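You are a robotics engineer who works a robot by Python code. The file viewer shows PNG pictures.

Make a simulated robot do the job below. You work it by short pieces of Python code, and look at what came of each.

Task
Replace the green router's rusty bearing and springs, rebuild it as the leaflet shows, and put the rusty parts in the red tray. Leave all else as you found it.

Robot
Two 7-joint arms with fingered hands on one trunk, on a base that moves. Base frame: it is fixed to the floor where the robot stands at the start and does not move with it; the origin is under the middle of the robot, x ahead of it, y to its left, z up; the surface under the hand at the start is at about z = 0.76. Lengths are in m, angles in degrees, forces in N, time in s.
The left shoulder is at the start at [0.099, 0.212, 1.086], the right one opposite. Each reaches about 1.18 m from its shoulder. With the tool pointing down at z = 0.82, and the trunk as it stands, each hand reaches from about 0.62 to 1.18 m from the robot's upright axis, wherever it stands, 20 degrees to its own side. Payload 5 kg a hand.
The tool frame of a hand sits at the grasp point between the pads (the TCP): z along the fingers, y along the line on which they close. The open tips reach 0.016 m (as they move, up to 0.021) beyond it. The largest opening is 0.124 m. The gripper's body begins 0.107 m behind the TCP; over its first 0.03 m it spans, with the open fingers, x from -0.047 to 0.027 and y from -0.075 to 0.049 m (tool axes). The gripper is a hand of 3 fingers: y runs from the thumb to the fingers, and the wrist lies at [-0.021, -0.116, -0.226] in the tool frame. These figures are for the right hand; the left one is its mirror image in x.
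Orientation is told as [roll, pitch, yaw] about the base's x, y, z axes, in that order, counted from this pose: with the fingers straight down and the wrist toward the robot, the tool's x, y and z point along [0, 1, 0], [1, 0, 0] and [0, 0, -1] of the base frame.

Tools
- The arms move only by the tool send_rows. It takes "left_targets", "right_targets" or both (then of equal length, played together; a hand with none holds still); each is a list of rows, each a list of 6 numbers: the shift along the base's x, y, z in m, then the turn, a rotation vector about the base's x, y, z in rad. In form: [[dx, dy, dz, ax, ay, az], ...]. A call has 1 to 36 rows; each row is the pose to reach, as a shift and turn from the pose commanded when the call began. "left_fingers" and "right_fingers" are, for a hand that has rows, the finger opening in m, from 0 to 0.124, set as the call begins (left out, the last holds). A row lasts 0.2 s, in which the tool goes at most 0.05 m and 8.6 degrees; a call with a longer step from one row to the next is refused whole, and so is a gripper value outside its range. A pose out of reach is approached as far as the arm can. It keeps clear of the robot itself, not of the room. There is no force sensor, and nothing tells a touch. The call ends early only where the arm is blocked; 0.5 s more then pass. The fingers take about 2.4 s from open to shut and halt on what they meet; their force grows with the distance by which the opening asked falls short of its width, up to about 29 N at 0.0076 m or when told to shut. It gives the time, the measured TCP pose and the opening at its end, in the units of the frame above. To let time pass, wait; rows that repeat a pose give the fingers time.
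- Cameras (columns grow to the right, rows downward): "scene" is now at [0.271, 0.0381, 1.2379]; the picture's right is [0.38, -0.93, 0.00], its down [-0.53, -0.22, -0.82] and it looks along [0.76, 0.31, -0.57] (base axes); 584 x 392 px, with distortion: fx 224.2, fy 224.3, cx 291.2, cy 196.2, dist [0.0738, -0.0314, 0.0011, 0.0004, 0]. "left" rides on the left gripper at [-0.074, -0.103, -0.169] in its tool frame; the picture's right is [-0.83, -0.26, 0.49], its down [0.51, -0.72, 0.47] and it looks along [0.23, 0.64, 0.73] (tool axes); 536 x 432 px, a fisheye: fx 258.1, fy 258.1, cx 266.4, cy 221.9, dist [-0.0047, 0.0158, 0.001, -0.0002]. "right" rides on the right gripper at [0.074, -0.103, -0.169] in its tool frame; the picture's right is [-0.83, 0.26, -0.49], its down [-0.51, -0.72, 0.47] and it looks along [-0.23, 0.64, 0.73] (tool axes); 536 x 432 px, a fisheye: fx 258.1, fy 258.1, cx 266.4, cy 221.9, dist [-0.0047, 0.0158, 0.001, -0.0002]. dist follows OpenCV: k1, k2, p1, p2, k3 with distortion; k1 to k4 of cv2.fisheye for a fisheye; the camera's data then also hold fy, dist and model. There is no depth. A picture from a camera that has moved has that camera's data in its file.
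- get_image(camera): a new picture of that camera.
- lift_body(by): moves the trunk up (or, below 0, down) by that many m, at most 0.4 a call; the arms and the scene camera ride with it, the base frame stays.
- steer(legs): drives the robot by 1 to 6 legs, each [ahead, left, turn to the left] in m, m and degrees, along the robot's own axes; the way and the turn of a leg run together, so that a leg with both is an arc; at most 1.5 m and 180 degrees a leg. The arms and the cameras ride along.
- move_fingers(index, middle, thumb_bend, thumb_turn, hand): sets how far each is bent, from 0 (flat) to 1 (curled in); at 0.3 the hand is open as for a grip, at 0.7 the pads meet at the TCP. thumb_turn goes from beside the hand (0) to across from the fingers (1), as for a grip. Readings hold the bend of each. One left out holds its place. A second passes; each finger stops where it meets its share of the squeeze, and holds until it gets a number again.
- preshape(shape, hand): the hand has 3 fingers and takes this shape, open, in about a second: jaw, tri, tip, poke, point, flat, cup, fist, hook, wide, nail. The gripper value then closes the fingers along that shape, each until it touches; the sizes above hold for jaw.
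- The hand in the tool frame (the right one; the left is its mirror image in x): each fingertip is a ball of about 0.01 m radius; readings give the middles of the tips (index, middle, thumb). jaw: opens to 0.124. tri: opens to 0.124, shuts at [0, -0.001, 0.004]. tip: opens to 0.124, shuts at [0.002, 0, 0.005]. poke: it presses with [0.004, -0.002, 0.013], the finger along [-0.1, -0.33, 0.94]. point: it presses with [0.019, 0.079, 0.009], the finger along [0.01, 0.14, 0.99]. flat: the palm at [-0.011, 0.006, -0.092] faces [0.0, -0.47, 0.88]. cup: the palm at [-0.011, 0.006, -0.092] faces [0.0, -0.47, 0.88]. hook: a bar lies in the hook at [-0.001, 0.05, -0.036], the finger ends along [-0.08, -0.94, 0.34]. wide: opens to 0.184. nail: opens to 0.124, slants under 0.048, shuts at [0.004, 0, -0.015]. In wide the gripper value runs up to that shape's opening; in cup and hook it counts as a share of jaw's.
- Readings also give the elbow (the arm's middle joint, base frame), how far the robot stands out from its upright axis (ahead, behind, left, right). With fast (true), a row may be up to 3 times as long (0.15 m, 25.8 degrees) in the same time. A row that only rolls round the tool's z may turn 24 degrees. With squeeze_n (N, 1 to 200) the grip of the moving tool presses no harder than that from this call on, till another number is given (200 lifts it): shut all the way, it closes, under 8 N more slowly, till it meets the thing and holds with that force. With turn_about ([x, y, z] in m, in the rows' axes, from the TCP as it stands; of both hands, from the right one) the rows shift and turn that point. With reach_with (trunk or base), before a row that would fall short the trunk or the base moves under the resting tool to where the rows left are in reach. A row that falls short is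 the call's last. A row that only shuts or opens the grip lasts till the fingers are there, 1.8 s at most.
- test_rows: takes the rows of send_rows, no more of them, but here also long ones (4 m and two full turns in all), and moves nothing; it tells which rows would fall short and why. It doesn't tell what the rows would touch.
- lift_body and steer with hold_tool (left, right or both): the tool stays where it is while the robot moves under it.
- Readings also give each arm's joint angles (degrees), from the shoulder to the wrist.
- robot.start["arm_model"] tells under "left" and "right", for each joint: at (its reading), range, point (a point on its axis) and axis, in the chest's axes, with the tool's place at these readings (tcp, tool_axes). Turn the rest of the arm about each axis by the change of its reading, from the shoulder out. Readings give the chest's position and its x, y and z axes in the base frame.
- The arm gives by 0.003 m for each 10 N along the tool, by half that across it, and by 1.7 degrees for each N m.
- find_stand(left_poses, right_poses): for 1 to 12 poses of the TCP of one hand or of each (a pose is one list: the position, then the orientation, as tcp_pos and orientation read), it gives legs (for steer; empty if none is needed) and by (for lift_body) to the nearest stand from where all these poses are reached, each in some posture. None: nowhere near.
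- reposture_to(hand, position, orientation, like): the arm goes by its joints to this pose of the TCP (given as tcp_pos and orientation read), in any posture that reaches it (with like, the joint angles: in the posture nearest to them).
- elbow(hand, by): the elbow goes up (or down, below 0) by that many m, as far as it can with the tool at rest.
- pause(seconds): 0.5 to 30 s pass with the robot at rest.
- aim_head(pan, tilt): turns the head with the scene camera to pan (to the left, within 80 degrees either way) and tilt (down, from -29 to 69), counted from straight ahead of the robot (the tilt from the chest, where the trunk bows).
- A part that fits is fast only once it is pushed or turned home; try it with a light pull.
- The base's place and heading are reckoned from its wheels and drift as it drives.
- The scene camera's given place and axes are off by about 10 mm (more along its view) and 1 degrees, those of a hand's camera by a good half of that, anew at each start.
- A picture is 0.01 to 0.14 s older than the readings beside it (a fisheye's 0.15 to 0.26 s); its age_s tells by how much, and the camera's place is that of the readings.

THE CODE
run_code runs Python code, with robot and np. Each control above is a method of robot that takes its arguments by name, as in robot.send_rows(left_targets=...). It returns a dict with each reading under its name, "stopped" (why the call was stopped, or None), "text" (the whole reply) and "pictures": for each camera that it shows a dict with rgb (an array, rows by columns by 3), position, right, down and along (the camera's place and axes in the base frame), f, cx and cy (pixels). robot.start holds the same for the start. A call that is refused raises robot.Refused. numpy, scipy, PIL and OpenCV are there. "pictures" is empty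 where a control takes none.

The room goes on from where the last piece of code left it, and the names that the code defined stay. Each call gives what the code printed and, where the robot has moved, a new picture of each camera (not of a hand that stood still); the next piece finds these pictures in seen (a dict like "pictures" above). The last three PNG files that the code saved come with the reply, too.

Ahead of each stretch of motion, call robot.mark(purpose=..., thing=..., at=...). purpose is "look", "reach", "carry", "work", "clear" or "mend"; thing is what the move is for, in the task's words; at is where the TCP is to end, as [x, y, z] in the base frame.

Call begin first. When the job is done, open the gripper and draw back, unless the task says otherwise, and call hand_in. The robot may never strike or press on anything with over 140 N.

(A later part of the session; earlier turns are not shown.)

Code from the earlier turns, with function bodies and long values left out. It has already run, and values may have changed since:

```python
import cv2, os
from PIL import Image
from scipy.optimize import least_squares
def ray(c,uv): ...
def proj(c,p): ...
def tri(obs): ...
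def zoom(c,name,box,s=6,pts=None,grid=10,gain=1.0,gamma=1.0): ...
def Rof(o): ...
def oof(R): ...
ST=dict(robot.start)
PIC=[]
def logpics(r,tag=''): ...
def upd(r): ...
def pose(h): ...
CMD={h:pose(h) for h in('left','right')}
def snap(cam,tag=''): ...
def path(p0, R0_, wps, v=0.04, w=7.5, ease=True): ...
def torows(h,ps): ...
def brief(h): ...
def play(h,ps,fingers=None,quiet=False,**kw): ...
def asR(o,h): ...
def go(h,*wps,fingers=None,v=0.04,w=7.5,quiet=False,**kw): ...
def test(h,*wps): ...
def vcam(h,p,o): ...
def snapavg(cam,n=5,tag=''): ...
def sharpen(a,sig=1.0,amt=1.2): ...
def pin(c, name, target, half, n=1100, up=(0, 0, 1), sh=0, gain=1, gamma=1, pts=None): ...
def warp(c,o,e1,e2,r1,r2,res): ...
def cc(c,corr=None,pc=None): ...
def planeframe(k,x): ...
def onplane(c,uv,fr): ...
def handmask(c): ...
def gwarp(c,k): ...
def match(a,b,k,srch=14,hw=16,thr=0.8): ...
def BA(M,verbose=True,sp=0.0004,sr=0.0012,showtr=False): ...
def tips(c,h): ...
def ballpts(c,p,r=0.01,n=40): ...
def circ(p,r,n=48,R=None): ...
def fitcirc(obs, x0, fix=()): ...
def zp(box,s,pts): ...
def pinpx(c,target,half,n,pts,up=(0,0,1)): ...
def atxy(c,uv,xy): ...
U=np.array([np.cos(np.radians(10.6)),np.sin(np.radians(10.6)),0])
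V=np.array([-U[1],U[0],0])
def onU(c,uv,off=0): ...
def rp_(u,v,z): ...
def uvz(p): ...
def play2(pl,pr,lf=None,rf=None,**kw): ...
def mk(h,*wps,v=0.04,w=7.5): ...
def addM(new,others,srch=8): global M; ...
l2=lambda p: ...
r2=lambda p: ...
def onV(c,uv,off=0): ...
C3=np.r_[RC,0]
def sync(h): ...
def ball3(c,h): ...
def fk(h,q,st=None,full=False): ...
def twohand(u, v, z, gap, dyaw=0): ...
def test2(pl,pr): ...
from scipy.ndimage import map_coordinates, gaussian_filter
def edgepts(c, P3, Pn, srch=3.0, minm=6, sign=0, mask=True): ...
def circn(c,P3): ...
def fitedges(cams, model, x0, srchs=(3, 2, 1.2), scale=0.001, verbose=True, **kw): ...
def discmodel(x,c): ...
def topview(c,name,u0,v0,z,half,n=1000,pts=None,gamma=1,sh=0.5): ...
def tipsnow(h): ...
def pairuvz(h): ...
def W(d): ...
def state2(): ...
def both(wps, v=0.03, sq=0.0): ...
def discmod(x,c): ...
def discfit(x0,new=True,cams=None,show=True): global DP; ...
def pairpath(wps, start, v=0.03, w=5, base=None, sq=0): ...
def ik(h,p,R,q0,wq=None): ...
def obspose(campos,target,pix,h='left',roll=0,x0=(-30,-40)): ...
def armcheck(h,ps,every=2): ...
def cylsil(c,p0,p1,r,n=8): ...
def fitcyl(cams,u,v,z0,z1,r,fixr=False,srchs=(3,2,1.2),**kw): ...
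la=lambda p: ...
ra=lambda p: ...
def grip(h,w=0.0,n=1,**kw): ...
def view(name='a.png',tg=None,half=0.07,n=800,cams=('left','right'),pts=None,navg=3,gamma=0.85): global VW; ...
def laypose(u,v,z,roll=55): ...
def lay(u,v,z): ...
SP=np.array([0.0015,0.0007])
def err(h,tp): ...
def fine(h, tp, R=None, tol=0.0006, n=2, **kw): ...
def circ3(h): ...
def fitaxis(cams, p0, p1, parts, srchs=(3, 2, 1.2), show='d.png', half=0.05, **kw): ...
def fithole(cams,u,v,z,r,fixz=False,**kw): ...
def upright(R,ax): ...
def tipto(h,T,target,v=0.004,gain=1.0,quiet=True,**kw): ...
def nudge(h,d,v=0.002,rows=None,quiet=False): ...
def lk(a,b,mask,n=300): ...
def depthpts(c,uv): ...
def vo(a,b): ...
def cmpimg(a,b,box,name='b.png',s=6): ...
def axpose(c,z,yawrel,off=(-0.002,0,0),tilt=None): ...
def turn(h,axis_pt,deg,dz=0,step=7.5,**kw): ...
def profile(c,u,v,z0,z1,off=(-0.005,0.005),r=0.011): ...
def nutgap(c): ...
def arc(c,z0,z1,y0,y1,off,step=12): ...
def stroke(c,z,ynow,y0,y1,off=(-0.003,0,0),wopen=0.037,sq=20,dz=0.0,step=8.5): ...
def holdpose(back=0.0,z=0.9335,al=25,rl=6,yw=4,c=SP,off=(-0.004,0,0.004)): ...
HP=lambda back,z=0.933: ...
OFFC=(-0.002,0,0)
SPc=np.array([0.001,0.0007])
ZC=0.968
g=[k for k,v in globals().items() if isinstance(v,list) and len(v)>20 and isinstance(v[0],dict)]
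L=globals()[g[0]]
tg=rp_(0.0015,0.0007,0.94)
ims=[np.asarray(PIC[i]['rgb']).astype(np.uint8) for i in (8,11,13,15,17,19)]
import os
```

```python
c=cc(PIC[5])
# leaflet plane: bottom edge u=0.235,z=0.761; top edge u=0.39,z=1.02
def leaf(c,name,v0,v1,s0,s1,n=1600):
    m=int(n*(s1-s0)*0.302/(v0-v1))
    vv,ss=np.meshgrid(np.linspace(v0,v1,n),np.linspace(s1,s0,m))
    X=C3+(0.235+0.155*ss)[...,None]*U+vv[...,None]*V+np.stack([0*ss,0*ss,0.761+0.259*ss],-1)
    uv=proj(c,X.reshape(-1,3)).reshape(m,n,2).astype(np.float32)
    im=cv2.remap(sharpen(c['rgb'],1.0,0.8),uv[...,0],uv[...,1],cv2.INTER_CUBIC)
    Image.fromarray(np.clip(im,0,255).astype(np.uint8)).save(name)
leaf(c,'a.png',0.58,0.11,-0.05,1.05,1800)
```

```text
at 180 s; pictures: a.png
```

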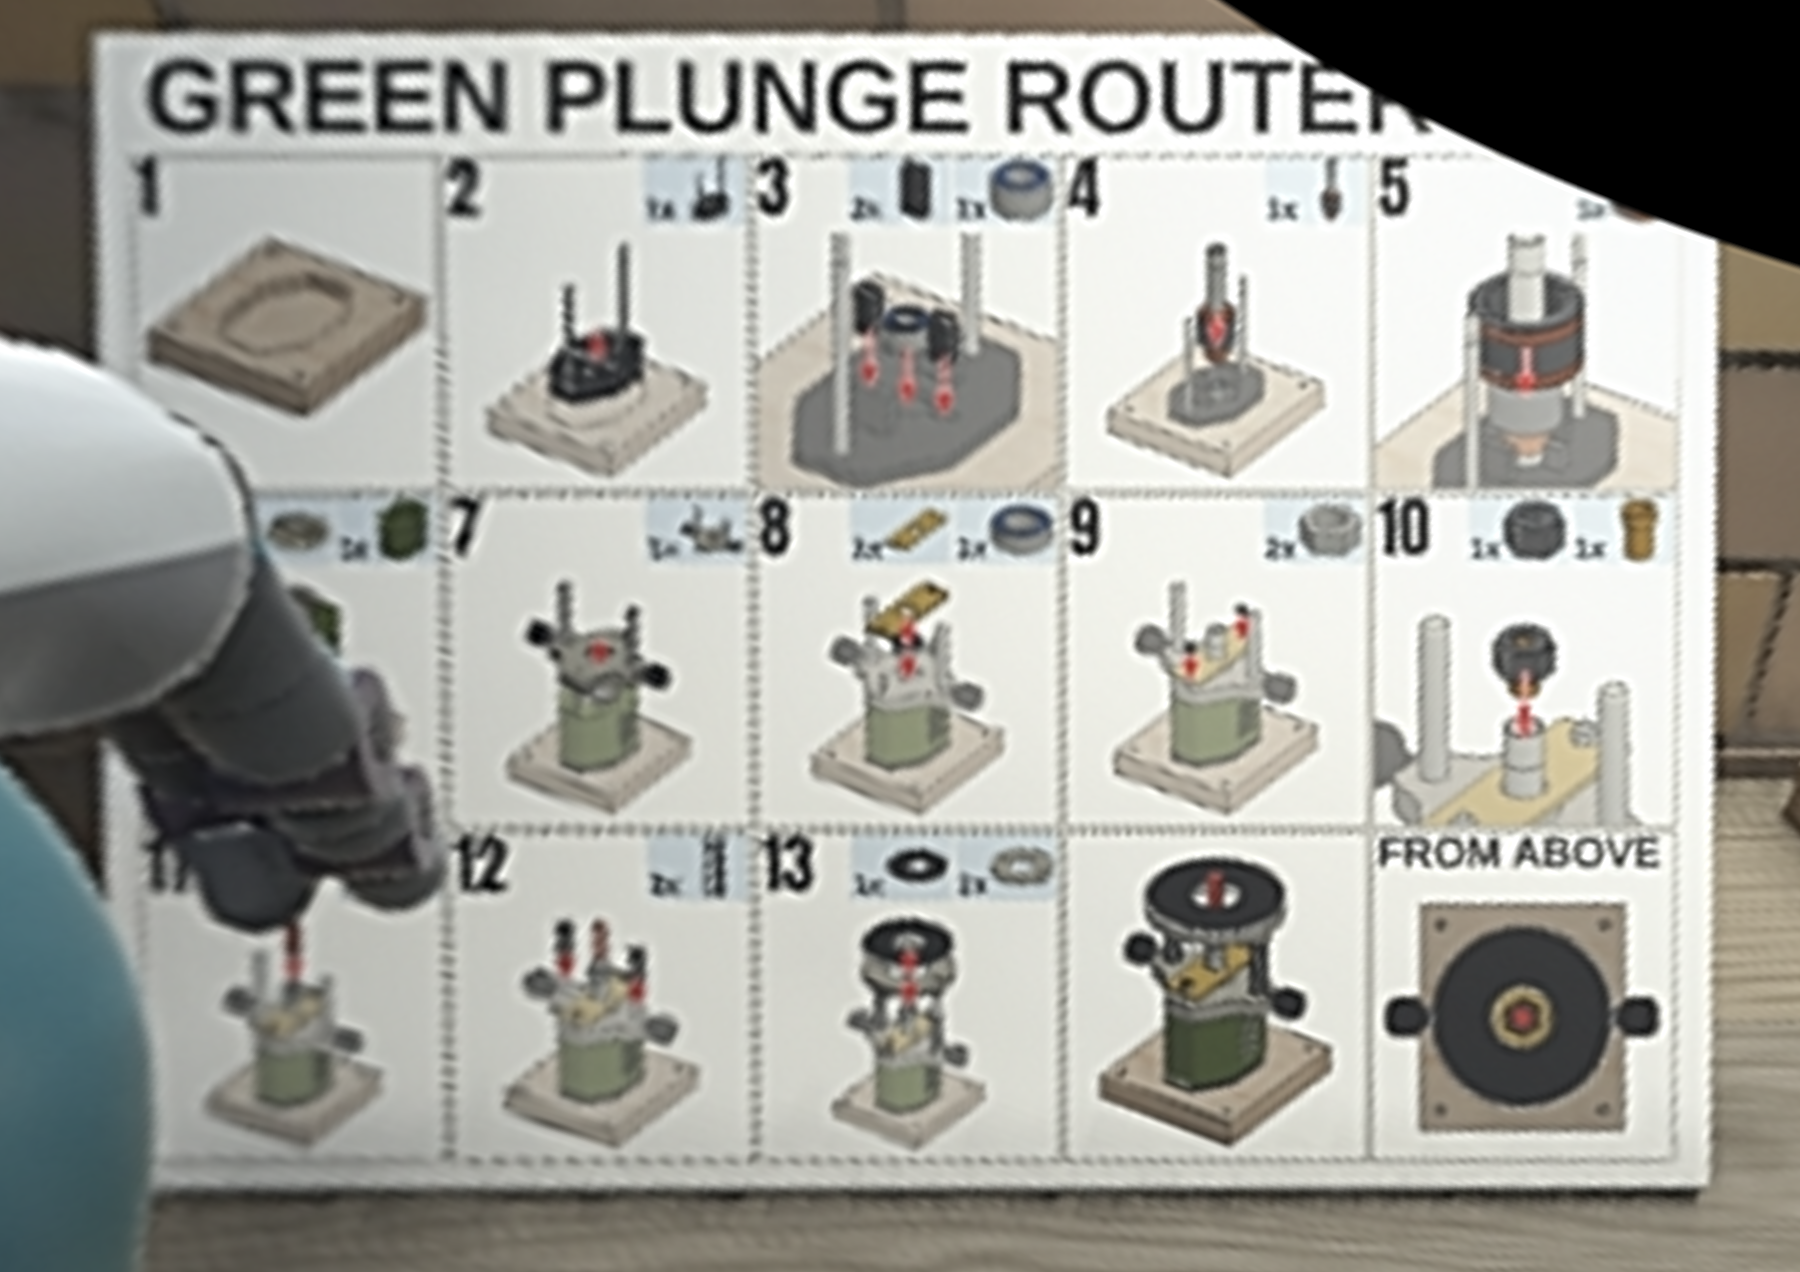

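```python
tg=rp_(0.0015,0.0007,0.95)
ims=[pin(cc(PIC[i]),None,tg,0.032,640,sh=0.5,gamma=0.65) for i in (111,119,123)]
im=np.hstack(ims)
for y in range(0,640,40): cv2.line(im,(0,y),(12,y),(255,255,0)); cv2.putText(im,str(y),(14,y+4),0,0.4,(255,255,0))
Image.fromarray(im).save('a.png')
ims=[pin(cc(PIC[i]),None,tg,0.04,640,sh=0.5,gamma=0.65) for i in (118,120,124)]
Image.fromarray(np.hstack(ims)).save('b.png')
for i in (111,115,117,119,121,123): print(i,PIC[i]['st']['left_tcp_pos'],PIC[i]['st']['left_orientation'],PIC[i]['st']['right_tcp_pos'],PIC[i]['st']['right_orientation'],PIC[i]['st']['left_fingertips'])
```

```text
111 [0.5559, 0.1483, 0.9284] [-65.1, 4.0, 6.3] [0.5582, 0.1455, 0.9707] [0.1, -0.2, 5.8] [[-0.0101, 0.0188, 0.0033], [0.0153, 0.1165, -0.0118], [-0.005, -0.0163, 0.0038]]
115 [0.557, 0.148, 0.9276] [-65.1, 3.9, 6.4] [0.5584, 0.1444, 0.9691] [0.4, -0.3, 5.6] [[-0.0103, 0.0172, 0.0019], [0.0153, 0.1165, -0.0118], [-0.0047, -0.0149, 0.0043]]
117 [0.5577, 0.1493, 0.9283] [-64.9, 3.6, 6.3] [0.5571, 0.1443, 0.9697] [0.1, -0.2, 4.0] [[-0.0097, 0.0153, 0.0022], [0.0153, 0.1165, -0.0118], [-0.0084, -0.0138, 0.0034]]
119 [0.5577, 0.1494, 0.9283] [-64.9, 3.6, 6.3] [0.5574, 0.1437, 0.9678] [0.2, -0.3, 21.8] [[-0.0097, 0.0153, 0.0022], [0.0153, 0.1165, -0.0118], [-0.0084, -0.0138, 0.0034]]
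121 [0.5579, 0.1467, 0.9302] [-65.0, 3.5, 6.2] [0.5564, 0.1446, 0.9709] [0.3, 0.1, 21.8] [[-0.0097, 0.0153, 0.0022], [0.0153, 0.1165, -0.0118], [-0.0083, -0.0139, 0.0041]]
123 [0.5579, 0.1467, 0.9302] [-65.0, 3.5, 6.2] [0.5564, 0.1446, 0.9709] [0.3, 0.1, 21.8] [[-0.0097, 0.0153, 0.0022], [0.0153, 0.1165, -0.0118], [-0.0083, -0.0139, 0.0041]]
at 180 s; pictures: a.png, b.png
```

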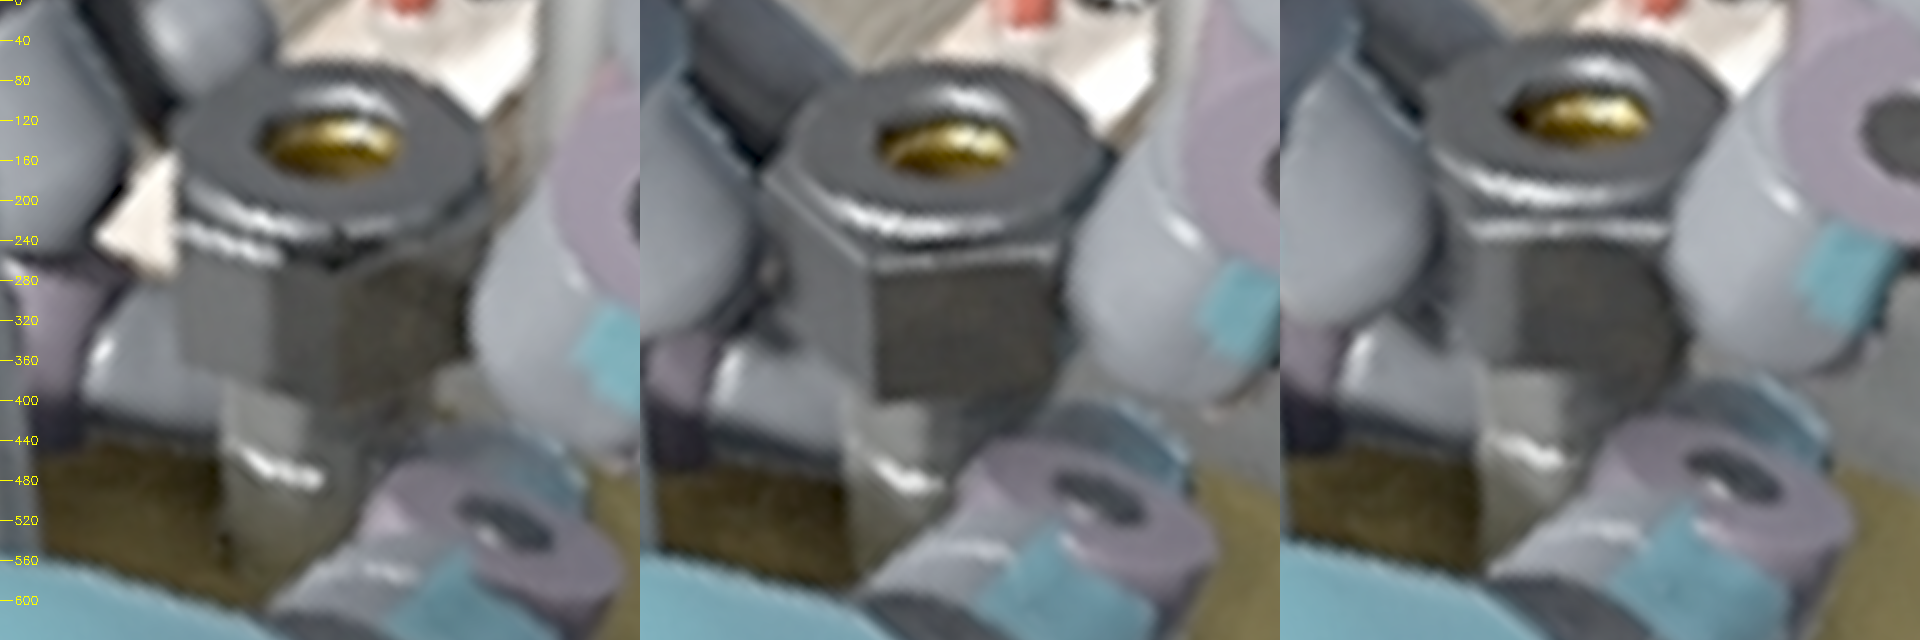

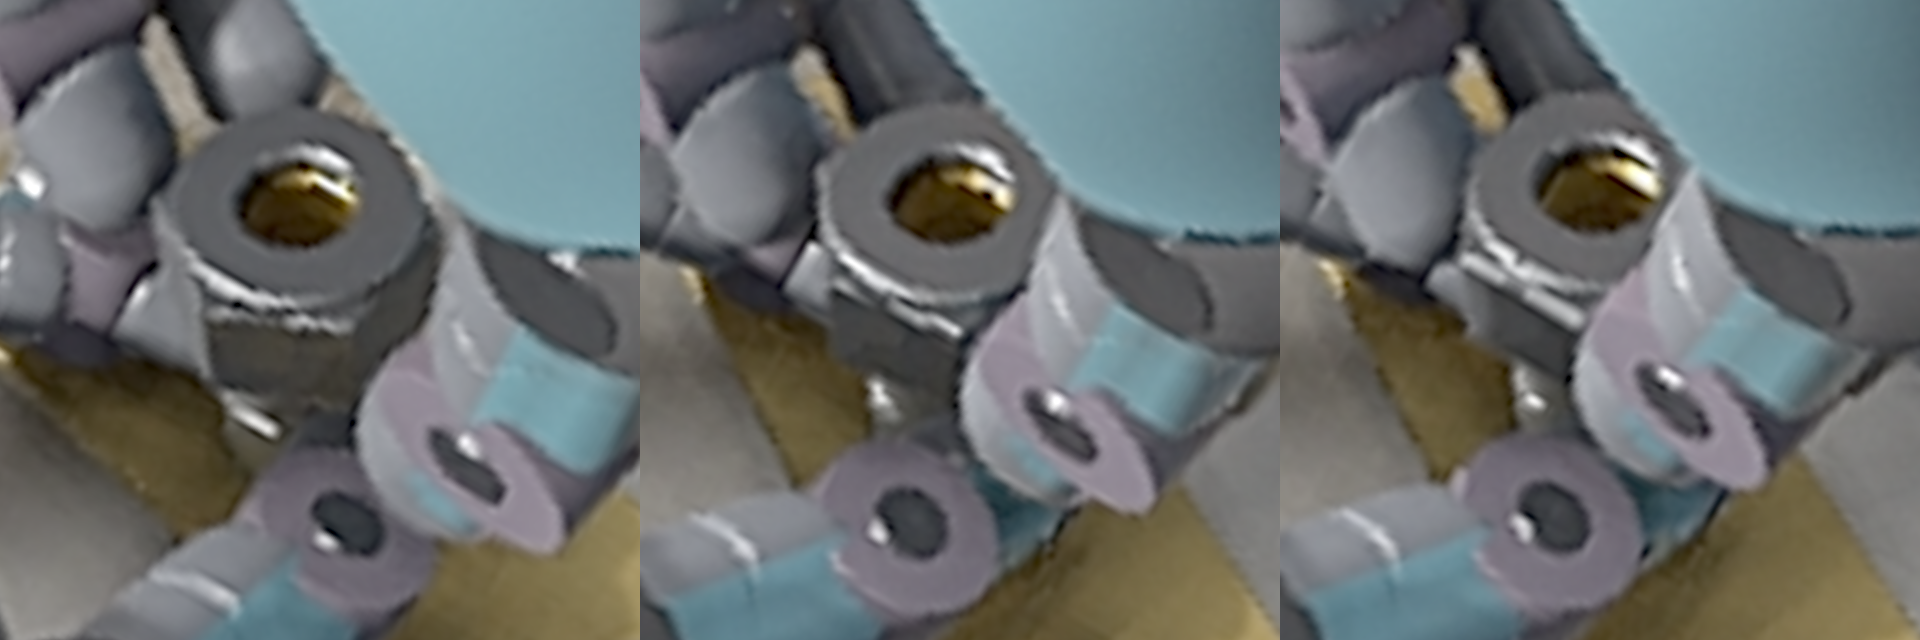

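```python
def nuttop(c,z0=0.970):
    c=cc(c); g=np.asarray(c['rgb']).astype(float); yel=(g[...,0]+g[...,1])/2-g[...,2]
    # centre of the gold patch, on the vertical plane through the spindle facing the camera
    p=proj(c,rp_(*SP,z0)); x0,y0=int(p[0]),int(p[1]); sub=yel[y0-9:y0+9,x0-14:x0+14]; w=np.clip(sub-18,0,25)
    yy,xx=np.mgrid[y0-9:y0+9,x0-14:x0+14]; return np.array([(w*xx).sum(),(w*yy).sum()])/w.sum()
def gapfit(i):
    c=cc(PIC[i]) if isinstance(i,int) else cc(i); g=np.asarray(c['rgb']).astype(float).mean(2)
    px=nuttop(PIC[i] if isinstance(i,int) else i); d=ray(c,px).ravel(); a=rp_(*SP,0); e=c['position']-a; e[2]=0; D=np.linalg.norm(e); e/=D
    t=-D/(d@e); top=c['position']+t*d; s=np.cross([0,0,1],e); out=[]
    for o in (-0.008,-0.007,-0.006,-0.005,-0.004,-0.003):
        zs=np.arange(-0.042,-0.028,0.00005); uv=proj(c,top+s*o+e*np.sqrt(0.0108**2-o*o)+zs[:,None]*[0,0,1]); pr=map_coordinates(g,[uv[:,1],uv[:,0]],order=3)
        k=np.argmax(pr-gaussian_filter(pr,40)); out.append((round(-zs[k]*1000,2),int(pr[k])))
    return (uvz(top)*1000).round(1),out
for i in (105,108,111,115,117,119,121,123): print(i,*gapfit(i))
```

```text
105 [  0.3   0.2 970.4] [(np.float64(33.2), 162), (np.float64(32.95), 189), (np.float64(33.1), 191), (np.float64(33.05), 178), (np.float64(32.5), 163), (np.float64(32.4), 131)]
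108 [  0.5   0.1 970.6] [(np.float64(34.4), 188), (np.float64(34.55), 194), (np.float64(34.3), 187), (np.float64(33.8), 179), (np.float64(33.85), 183), (np.float64(33.65), 101)]
111 [ -0.4  -0.5 971.8] [(np.float64(35.0), 204), (np.float64(34.55), 187), (np.float64(34.1), 177), (np.float64(34.1), 165), (np.float64(33.8), 155), (np.float64(33.7), 167)]
115 [  1.3   0.6 971.7] [(np.float64(35.25), 200), (np.float64(34.45), 183), (np.float64(34.3), 193), (np.float64(34.2), 199), (np.float64(33.5), 161), (np.float64(33.0), 75)]
117 [  1.7   0.8 971.8] [(np.float64(34.95), 153), (np.float64(34.7), 195), (np.float64(35.15), 200), (np.float64(34.9), 217), (np.float64(34.4), 200), (np.float64(34.4), 138)]
119 [  1.7   0.8 971.5] [(np.float64(34.8), 153), (np.float64(34.65), 188), (np.float64(35.0), 191), (np.float64(34.75), 199), (np.float64(34.3), 190), (np.float64(34.3), 137)]
121 [  1.9   0.9 974. ] [(np.float64(34.65), 170), (np.float64(34.05), 189), (np.float64(34.2), 193), (np.float64(34.05), 192), (np.float64(33.75), 179), (np.float64(42.0), 133)]
123 [  1.8   0.9 974.1] [(np.float64(34.65), 167), (np.float64(34.1), 186), (np.float64(34.2), 191), (np.float64(34.0), 188), (np.float64(33.7), 164), (np.float64(42.0), 132)]
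at 180 s; pictures: none, as the robot has not moved
```

```python
print((uvz(tipsnow('left')[0])*1000).round(1),(uvz(tipsnow('left')[2])*1000).round(1))
print([(uvz(t)*1000).round(1) for t in tipsnow('right')])
tl=tipsnow('left')[[0,2]]
def cylpts(u,v,r,zs,n=40): return np.array([rp_(u+r*np.cos(a),v+r*np.sin(a),z) for z in zs for a in np.linspace(0,2*np.pi,n,endpoint=False)])
ims=[]
for i in (123,124,125):
    c=cc(PIC[i]); pts=np.vstack([ballpts(c,p,n=40) for p in tl]+[cylpts(*SP,0.011,[0.9365])])
    ims.append(pin(c,None,rp_(*SP,0.94),0.05,660,sh=0.6,gamma=0.6,pts=pts))
Image.fromarray(np.hstack(ims)).save('a.png')
ims=[]
for i in (108,109,110):
    c=cc(PIC[i]); st=PIC[i]['st']; tl2=(np.array(st['left_tcp_pos'])+np.array(st['left_fingertips'])@Rof(st['left_orientation']).T)[[0,2]]
    pts=np.vstack([ballpts(c,p,n=40) for p in tl2]+[cylpts(*SP,0.011,[0.934])])
    ims.append(pin(c,None,rp_(*SP,0.94),0.05,660,sh=0.6,gamma=0.6,pts=pts))
Image.fromarray(np.hstack(ims)).save('b.png'); print([(uvz(t)*1000).round(1) for t in tl2])
```

```text
[ 17.3  -1.4 937.1] [-12.   -0.2 936.8]
[array([ 19.3,  17.3, 967. ]), array([ 25.1,  -7.2, 966.1]), array([-18.9,   2.3, 967.3])]
[array([ 31.2,  -2.9, 931.6]), array([-28.6,   4.4, 931.4])]
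at 180 s; pictures: a.png, b.png
```

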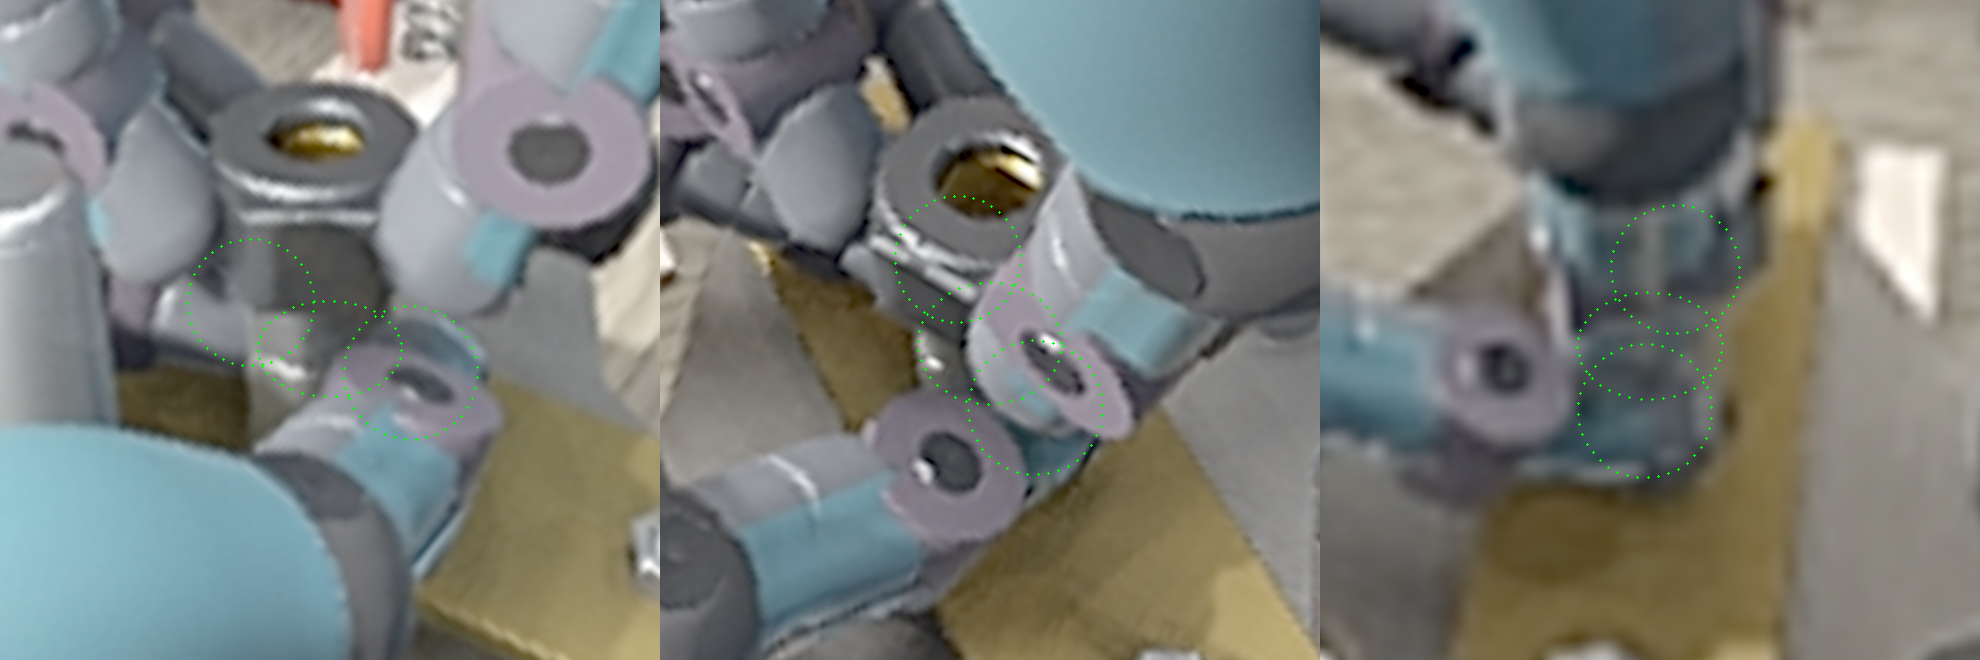

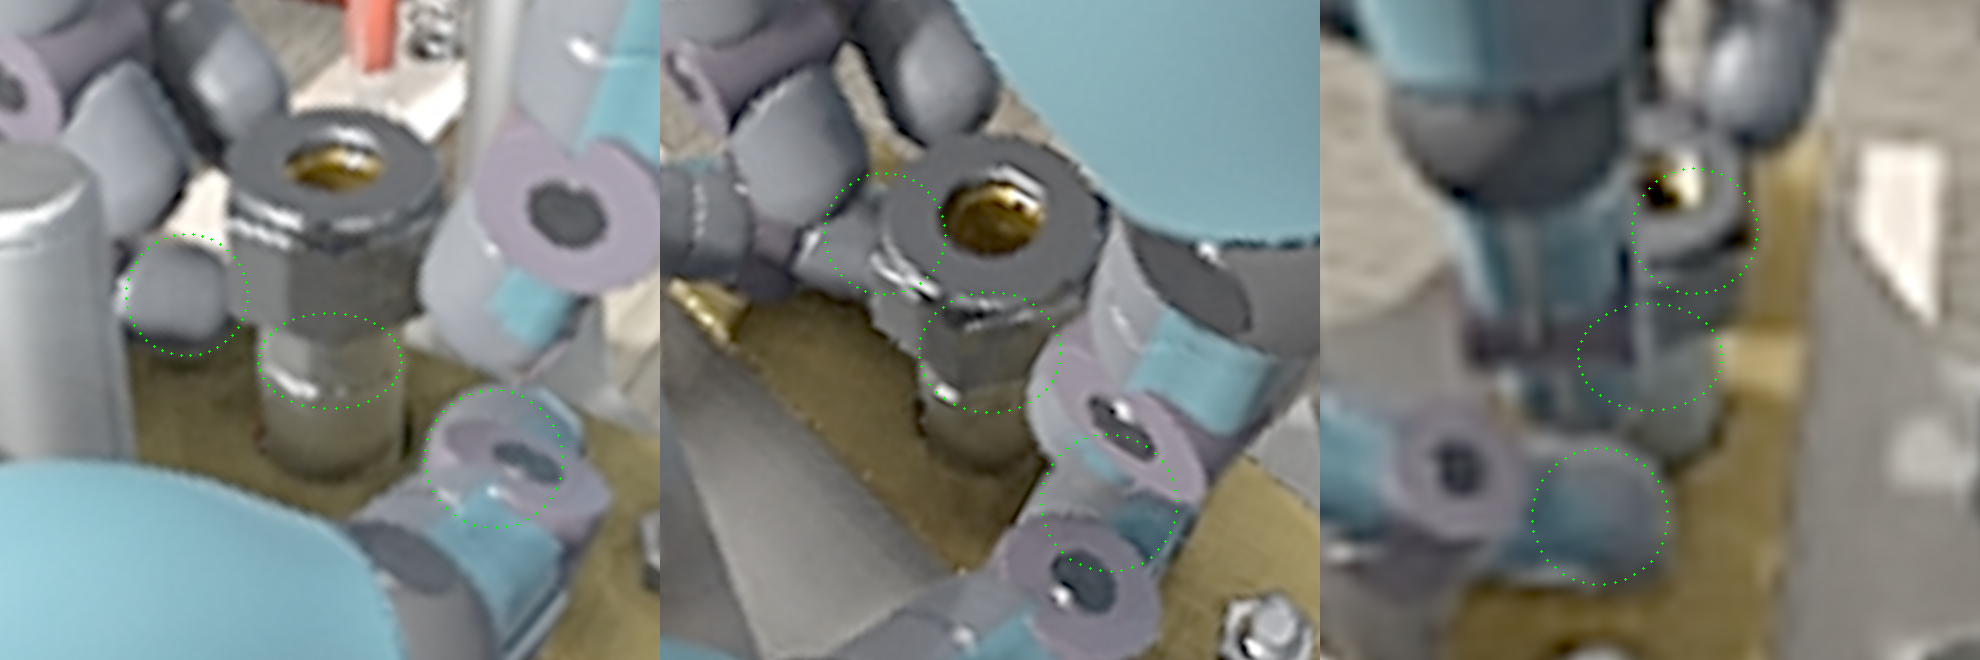

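```python
print(OFFC,ZC,SPc, uvz(CMD['right'][0]))
robot.mark(purpose='work',thing='collet nut',at=[float(x) for x in rp_(*SP,0.965)])
NC=np.array([0.0018,0.0012])
p,R=CMD['right']; print('axis in tool frame',(R.T@(rp_(*NC,p[2])-p)*1000).round(1))
```

```text
(-0.002, 0, 0) 0.968 [0.001  0.0007] [0.0006 0.0027 0.977 ]
axis in tool frame [-1.7  0.9  0. ]
at 180 s; pictures: none, as the robot has not moved
```

```python
NC=np.array([0.0017,0.0008]); OFFC=(-0.002,0.001,0)
play('right',[axpose(NC,0.971,11,OFFC),axpose(NC,0.966,11,OFFC)]+arc(NC,0.965,0.965,11,54,OFFC,8.5),quiet=False)
A1=snapavg('left',4); print(gapfit(A1), ST['left_fingertips'],ST['left_tcp_pos'],ST['left_orientation'],ST['right_fingertips'])
B1=snapavg('right',2)
Image.fromarray(np.hstack([pin(cc(c),None,rp_(*SP,0.95),0.05,700,sh=0.5,gamma=0.7) for c in (A1,B1)])).save('a.png')
```

```text
right [0.5553, 0.1426, 0.9677] [-0.2, -0.2, 64.7] w 0.0236 q [141.2, 28.2, -102.1, 123.4, 78.8, -47.2, 38.5] elb [0.5074, -0.4041, 1.2745] t 182.2  
(array([  1.5,   0.7, 976.8]), [(np.float64(41.3), 178), (np.float64(41.15), 192), (np.float64(41.4), 207), (np.float64(40.7), 205), (np.float64(40.5), 165), (np.float64(40.55), 95)]) [[-0.0097, 0.0153, 0.0022], [0.0153, 0.1165, -0.0118], [-0.0079, -0.014, 0.0044]] [0.5567, 0.149, 0.9275] [-64.9, 3.6, 6.3] [[0.0079, 0.0206, 0.0045], [-0.0166, 0.0222, 0.0036], [0.0005, -0.0189, 0.0029]]
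at 182 s; pictures: scene, right, a.png
```

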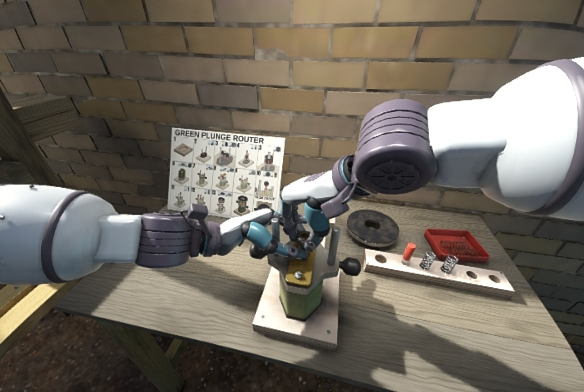

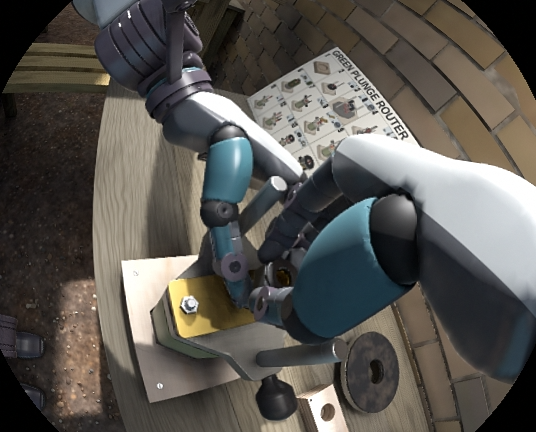

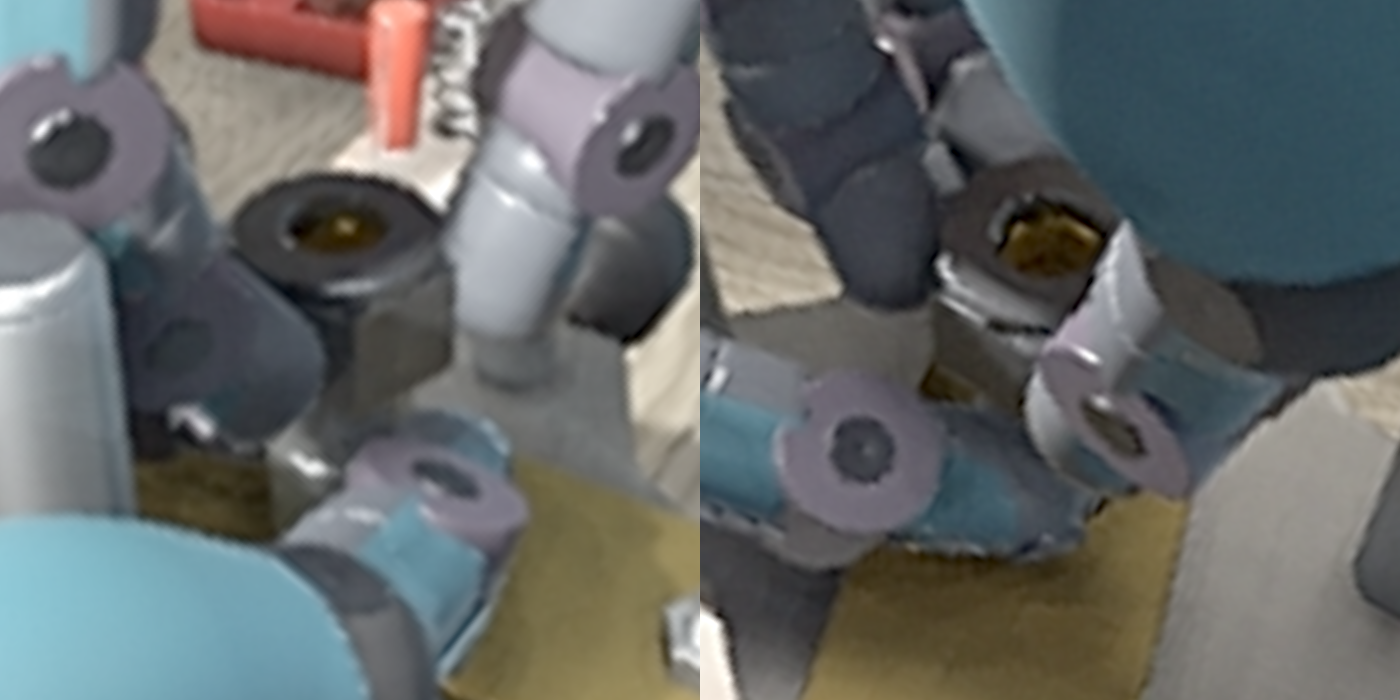

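```python
def stroke2(c,z,ynow,y0,y1,off,wopen=0.037,sq=29,dz=0.0,step=8.5):
    play('right',[CMD['right']]+arc(c,z,z,ynow,y0,off,step),fingers=wopen,quiet=True)
    a=pose('right')[0]
    play('right',[CMD['right']]+arc(c,z,z+dz,y0,y1,off,step),fingers=0,squeeze_n=sq,quiet=True)
    print('z start %.4f end %.4f'%(a[2],pose('right')[0][2]),ST['right_orientation'],'w',ST['right_gripper_width'],'L',ST['left_fingertips'][0],ST['left_fingertips'][2],ST['left_orientation'],ST['clock'])
for k in range(4): stroke2(NC,0.966,54,0,54,OFFC)
play('right',[CMD['right']]+arc(NC,0.966,0.966,54,0,OFFC,8.5),fingers=0.037)
A2=snapavg('left',4); print(gapfit(A2)); B2=snapavg('right',2)
Image.fromarray(np.hstack([pin(cc(c),None,rp_(*SP,0.95),0.032,640,sh=0.5,gamma=0.65) for c in (PIC[111],PIC[117],A2)])).save('a.png')
```

```text
z start 0.9672 end 0.9671 [-0.1, 0.0, 64.9] w 0.0216 L [-0.0097, 0.0153, 0.0022] [-0.0079, -0.014, 0.0044] [-64.9, 3.5, 6.4] 188.0
z start 0.9664 end 0.9673 [-0.3, -0.3, 64.7] w 0.0211 L [-0.0097, 0.0153, 0.0022] [-0.0079, -0.014, 0.0044] [-64.8, 3.5, 6.3] 193.9
z start 0.9670 end 0.9675 [0.0, -0.3, 64.6] w 0.0199 L [-0.0097, 0.0153, 0.0022] [-0.0092, -0.0149, 0.0037] [-64.9, 3.5, 6.4] 200.0
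z start 0.9655 end 0.9646 [0.1, 0.0, 64.8] w 0.0224 L [-0.0097, 0.0153, 0.0022] [-0.0092, -0.0149, 0.0037] [-64.9, 3.6, 6.4] 206.0
right [0.5574, 0.1455, 0.9661] [0.4, 0.0, 10.7] w 0.0371 q [146.4, 16.9, -103.7, 126.5, 66.6, -77.6, 104.3] elb [0.5202, -0.3179, 1.3168] t 208.9  
(array([  0.9,   0.3, 972.4]), [(np.float64(34.9), 176), (np.float64(35.05), 184), (np.float64(34.8), 206), (np.float64(34.15), 193), (np.float64(34.3), 192), (np.float64(33.95), 171)])
at 209 s; pictures: scene, right, a.png
```

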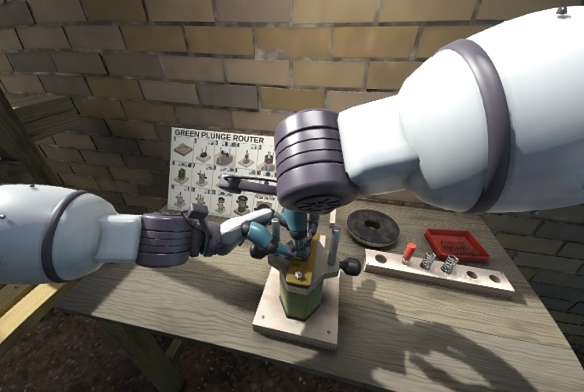

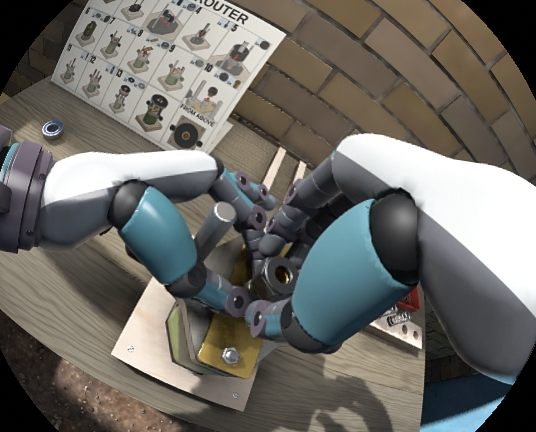

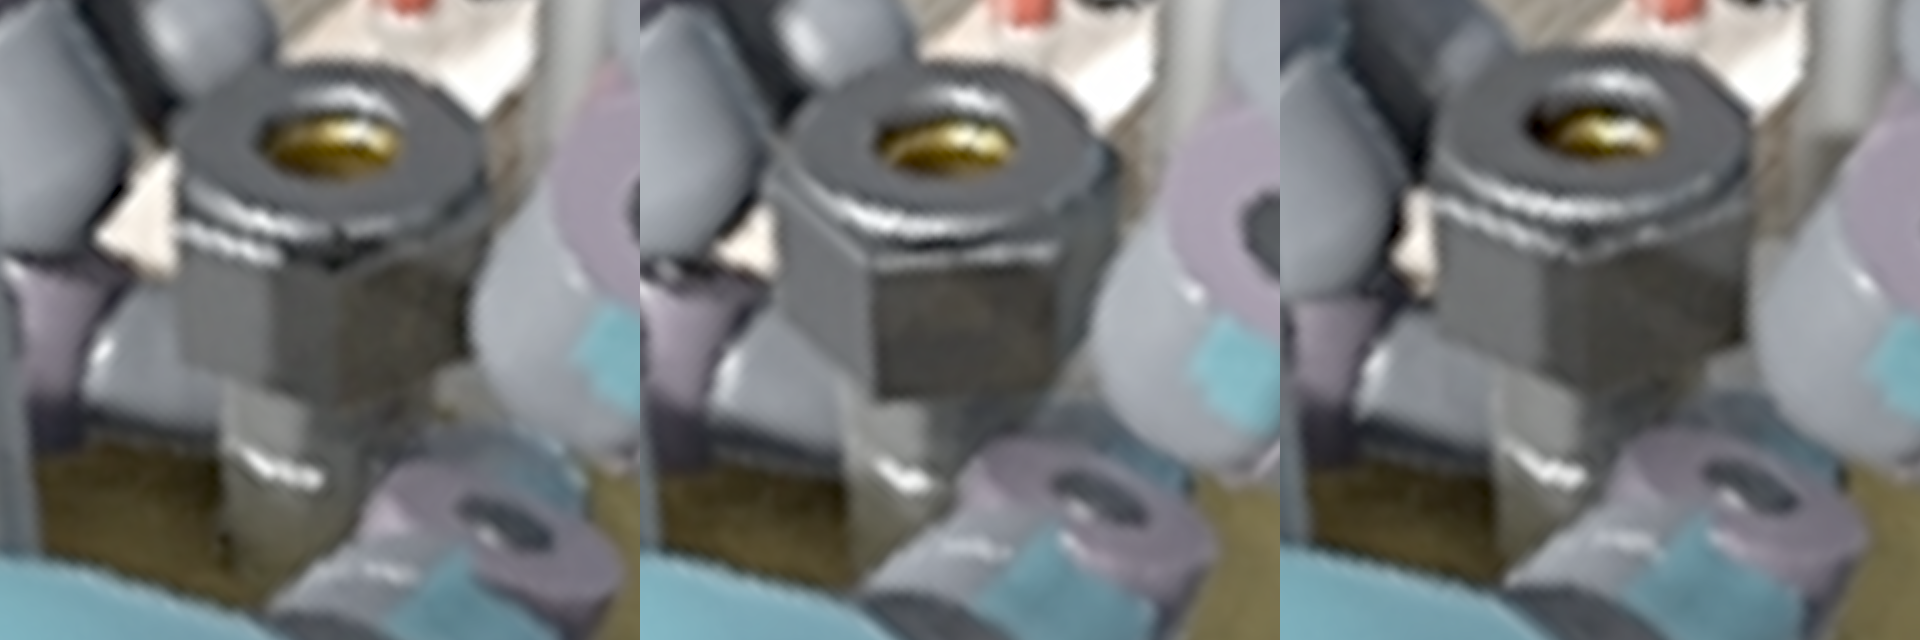

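```python
try:
    r=robot.test_rows(right_targets=torows('right',arc(NC,0.966,0.966,0,54,OFFC,18))); print(r['text'])
except Exception as e: print(e)
def regi(a,b,box,s=8):
    x0,y0,x1,y1=box; ga=np.asarray(a['rgb']).mean(2).astype(np.float32); gb=np.asarray(b['rgb']).mean(2).astype(np.float32)
    yy,xx=np.mgrid[y0:y1:0.5,x0:x1:0.5]; A=map_coordinates(ga,[yy,xx],order=3); A=(A-A.mean())/A.std()
    def f(d):
        B_=map_coordinates(gb,[yy+d[1],xx+d[0]],order=3); return ((B_-B_.mean())/B_.std()-A).ravel()
    best=min((least_squares(f,[dx,dy],loss='soft_l1',f_scale=0.3) for dx in(-2,0,2) for dy in(-2,0,2)),key=lambda s:s.cost); return best.x.round(2),round(best.cost/A.size,3)
pt=proj(cc(PIC[111]),rp_(-0.0004,-0.0005,0.9705)); psm=proj(cc(PIC[111]),rp_(-0.002,0.0095,0.936)); print(pt,psm)
zoom(PIC[111],'a.png',(int(pt[0])-45,int(pt[1])-30,int(pt[0])+45,int(pt[1])+65),s=10,gamma=0.7)
zoom(A2,'b.png',(int(pt[0])-45,int(pt[1])-30,int(pt[0])+45,int(pt[1])+65),s=10,gamma=0.7)
```

```text
every row is in reach
right fingertips at the last pose, as now bent (base frame): [[0.561, 0.169, 0.962], [0.584, 0.162, 0.962], [0.545, 0.116, 0.964]]
[295.8459 256.4516] [261.3539 279.2533]
at 209 s; pictures: scene, a.png, b.png
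```

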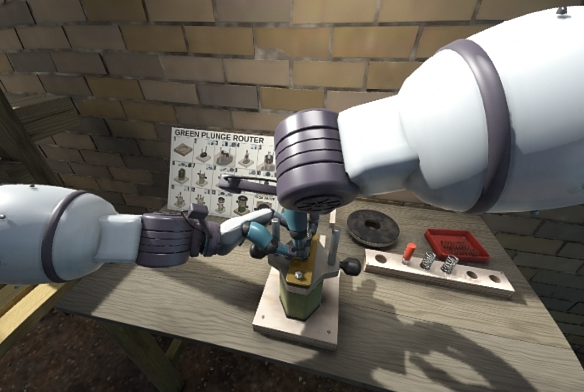

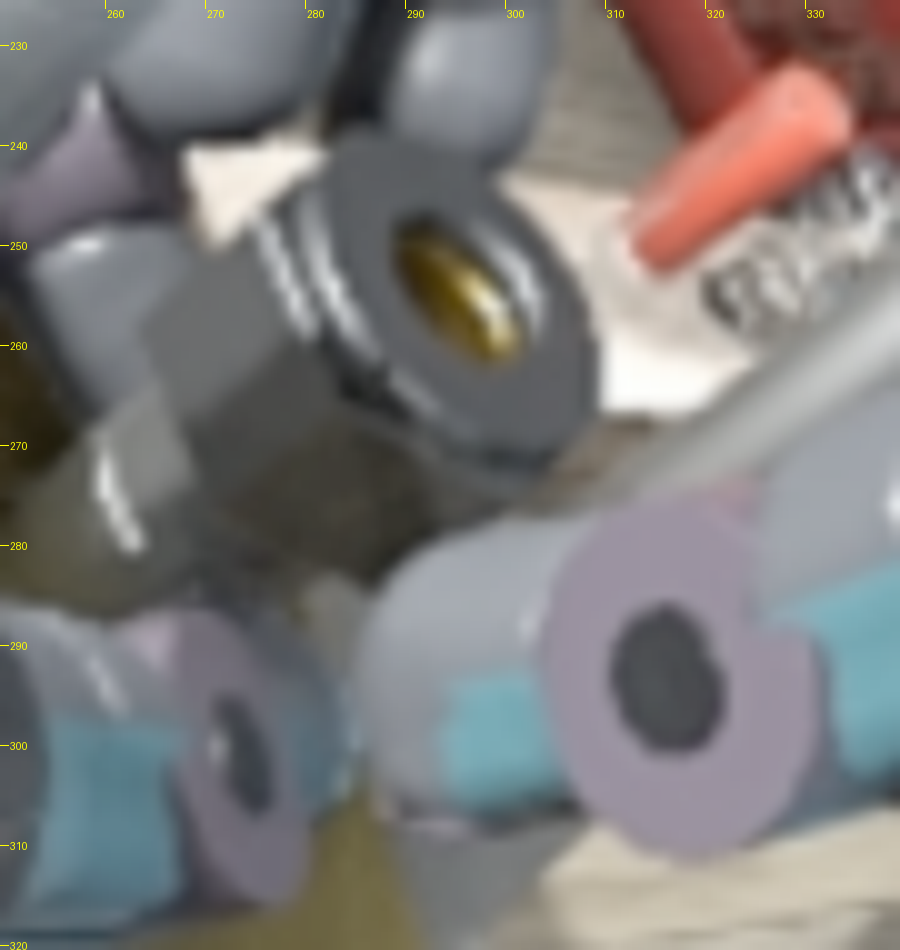

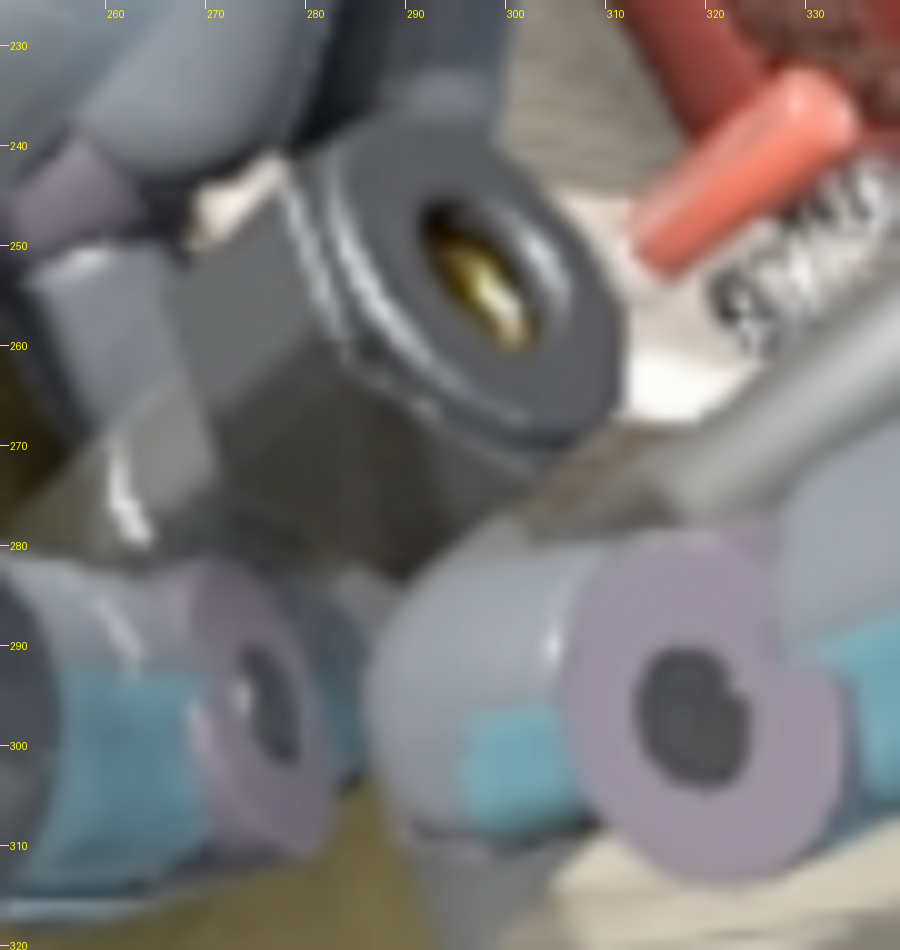

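```python
def rise(c,ref=None):
    ref=ref or PIC[111]; a=regi(ref,c,(283,243,308,268)); b=regi(ref,c,(257,269,266,283)); 
    e=proj(cc(ref),rp_(*SP,0.971))-proj(cc(ref),rp_(*SP,0.970)); return a,b,round(float((a[0]-b[0])@e/(e@e)),2),round(float(a[0]@e/(e@e)),2)
for c in (PIC[115],PIC[117],PIC[119],PIC[123],A2): print(rise(c))
def stroke3(h,c,z,y0,y1,off,wopen=0.037,sq=20,step=18,dz=0,back=True):
    play(h,[CMD[h]]+arc(c,z,z+dz,y0,y1,off,step),fingers=0,squeeze_n=sq,quiet=True)
    s='z %.4f yaw %.1f w %.4f'%(pose(h)[0][2],ST[h+'_orientation'][2],ST[h+'_gripper_width'])
    if back: play(h,[CMD[h]]+arc(c,z+dz,z+dz,y1,y0,off,step),fingers=wopen,quiet=True)
    print(s,'| back z %.4f'%pose(h)[0][2],ST['clock'])
try:
    for k in range(7): stroke3('right',NC,0.967,0,54,OFFC)
except robot.Refused as e: print('refused',e)
A3=snapavg('left',4); print(rise(A3),ST['left_fingertips'])
Image.fromarray(np.hstack([pin(cc(c),None,rp_(*SP,0.95),0.032,640,sh=0.5,gamma=0.65) for c in (PIC[111],A2,A3)])).save('a.png')
```

```text
((array([0.38, 0.7 ]), np.float64(0.015)), (array([0.06, 0.52]), np.float64(0.035)), 0.12, -0.16)
((array([ 1.31, -0.47]), np.float64(0.047)), (array([0.68, 0.12]), np.float64(0.058)), 0.81, 1.21)
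((array([ 1.33, -0.47]), np.float64(0.045)), (array([0.75, 0.13]), np.float64(0.05)), 0.78, 1.23)
((array([ 2.53, -1.14]), np.float64(0.077)), (array([ 1.37, -0.69]), np.float64(0.057)), 1.09, 2.48)
((array([ 2.55, -1.39]), np.float64(0.077)), (array([ 1.01, -0.14]), np.float64(0.034)), 1.85, 2.65)
z 0.9672 yaw 65.0 w 0.0200 | back z 0.9676 213.1
z 0.9704 yaw 64.8 w 0.0174 | back z 0.9673 217.9
z 0.9696 yaw 65.1 w 0.0205 | back z 0.9688 222.3
z 0.9667 yaw 64.6 w 0.0217 | back z 0.9670 226.3
z 0.9671 yaw 64.9 w 0.0210 | back z 0.9671 230.4
z 0.9672 yaw 64.7 w 0.0219 | back z 0.9674 235.4
z 0.9683 yaw 64.9 w 0.0250 | back z 0.9683 239.4
((array([ 4.57, -2.59]), np.float64(0.097)), (array([1.41, 0.11]), np.float64(0.03)), 3.88, 4.81) [[-0.0105, 0.0167, 0.0026], [0.0153, 0.1165, -0.0118], [-0.0081, -0.0151, 0.0041]]
at 239 s; pictures: scene, a.png
```

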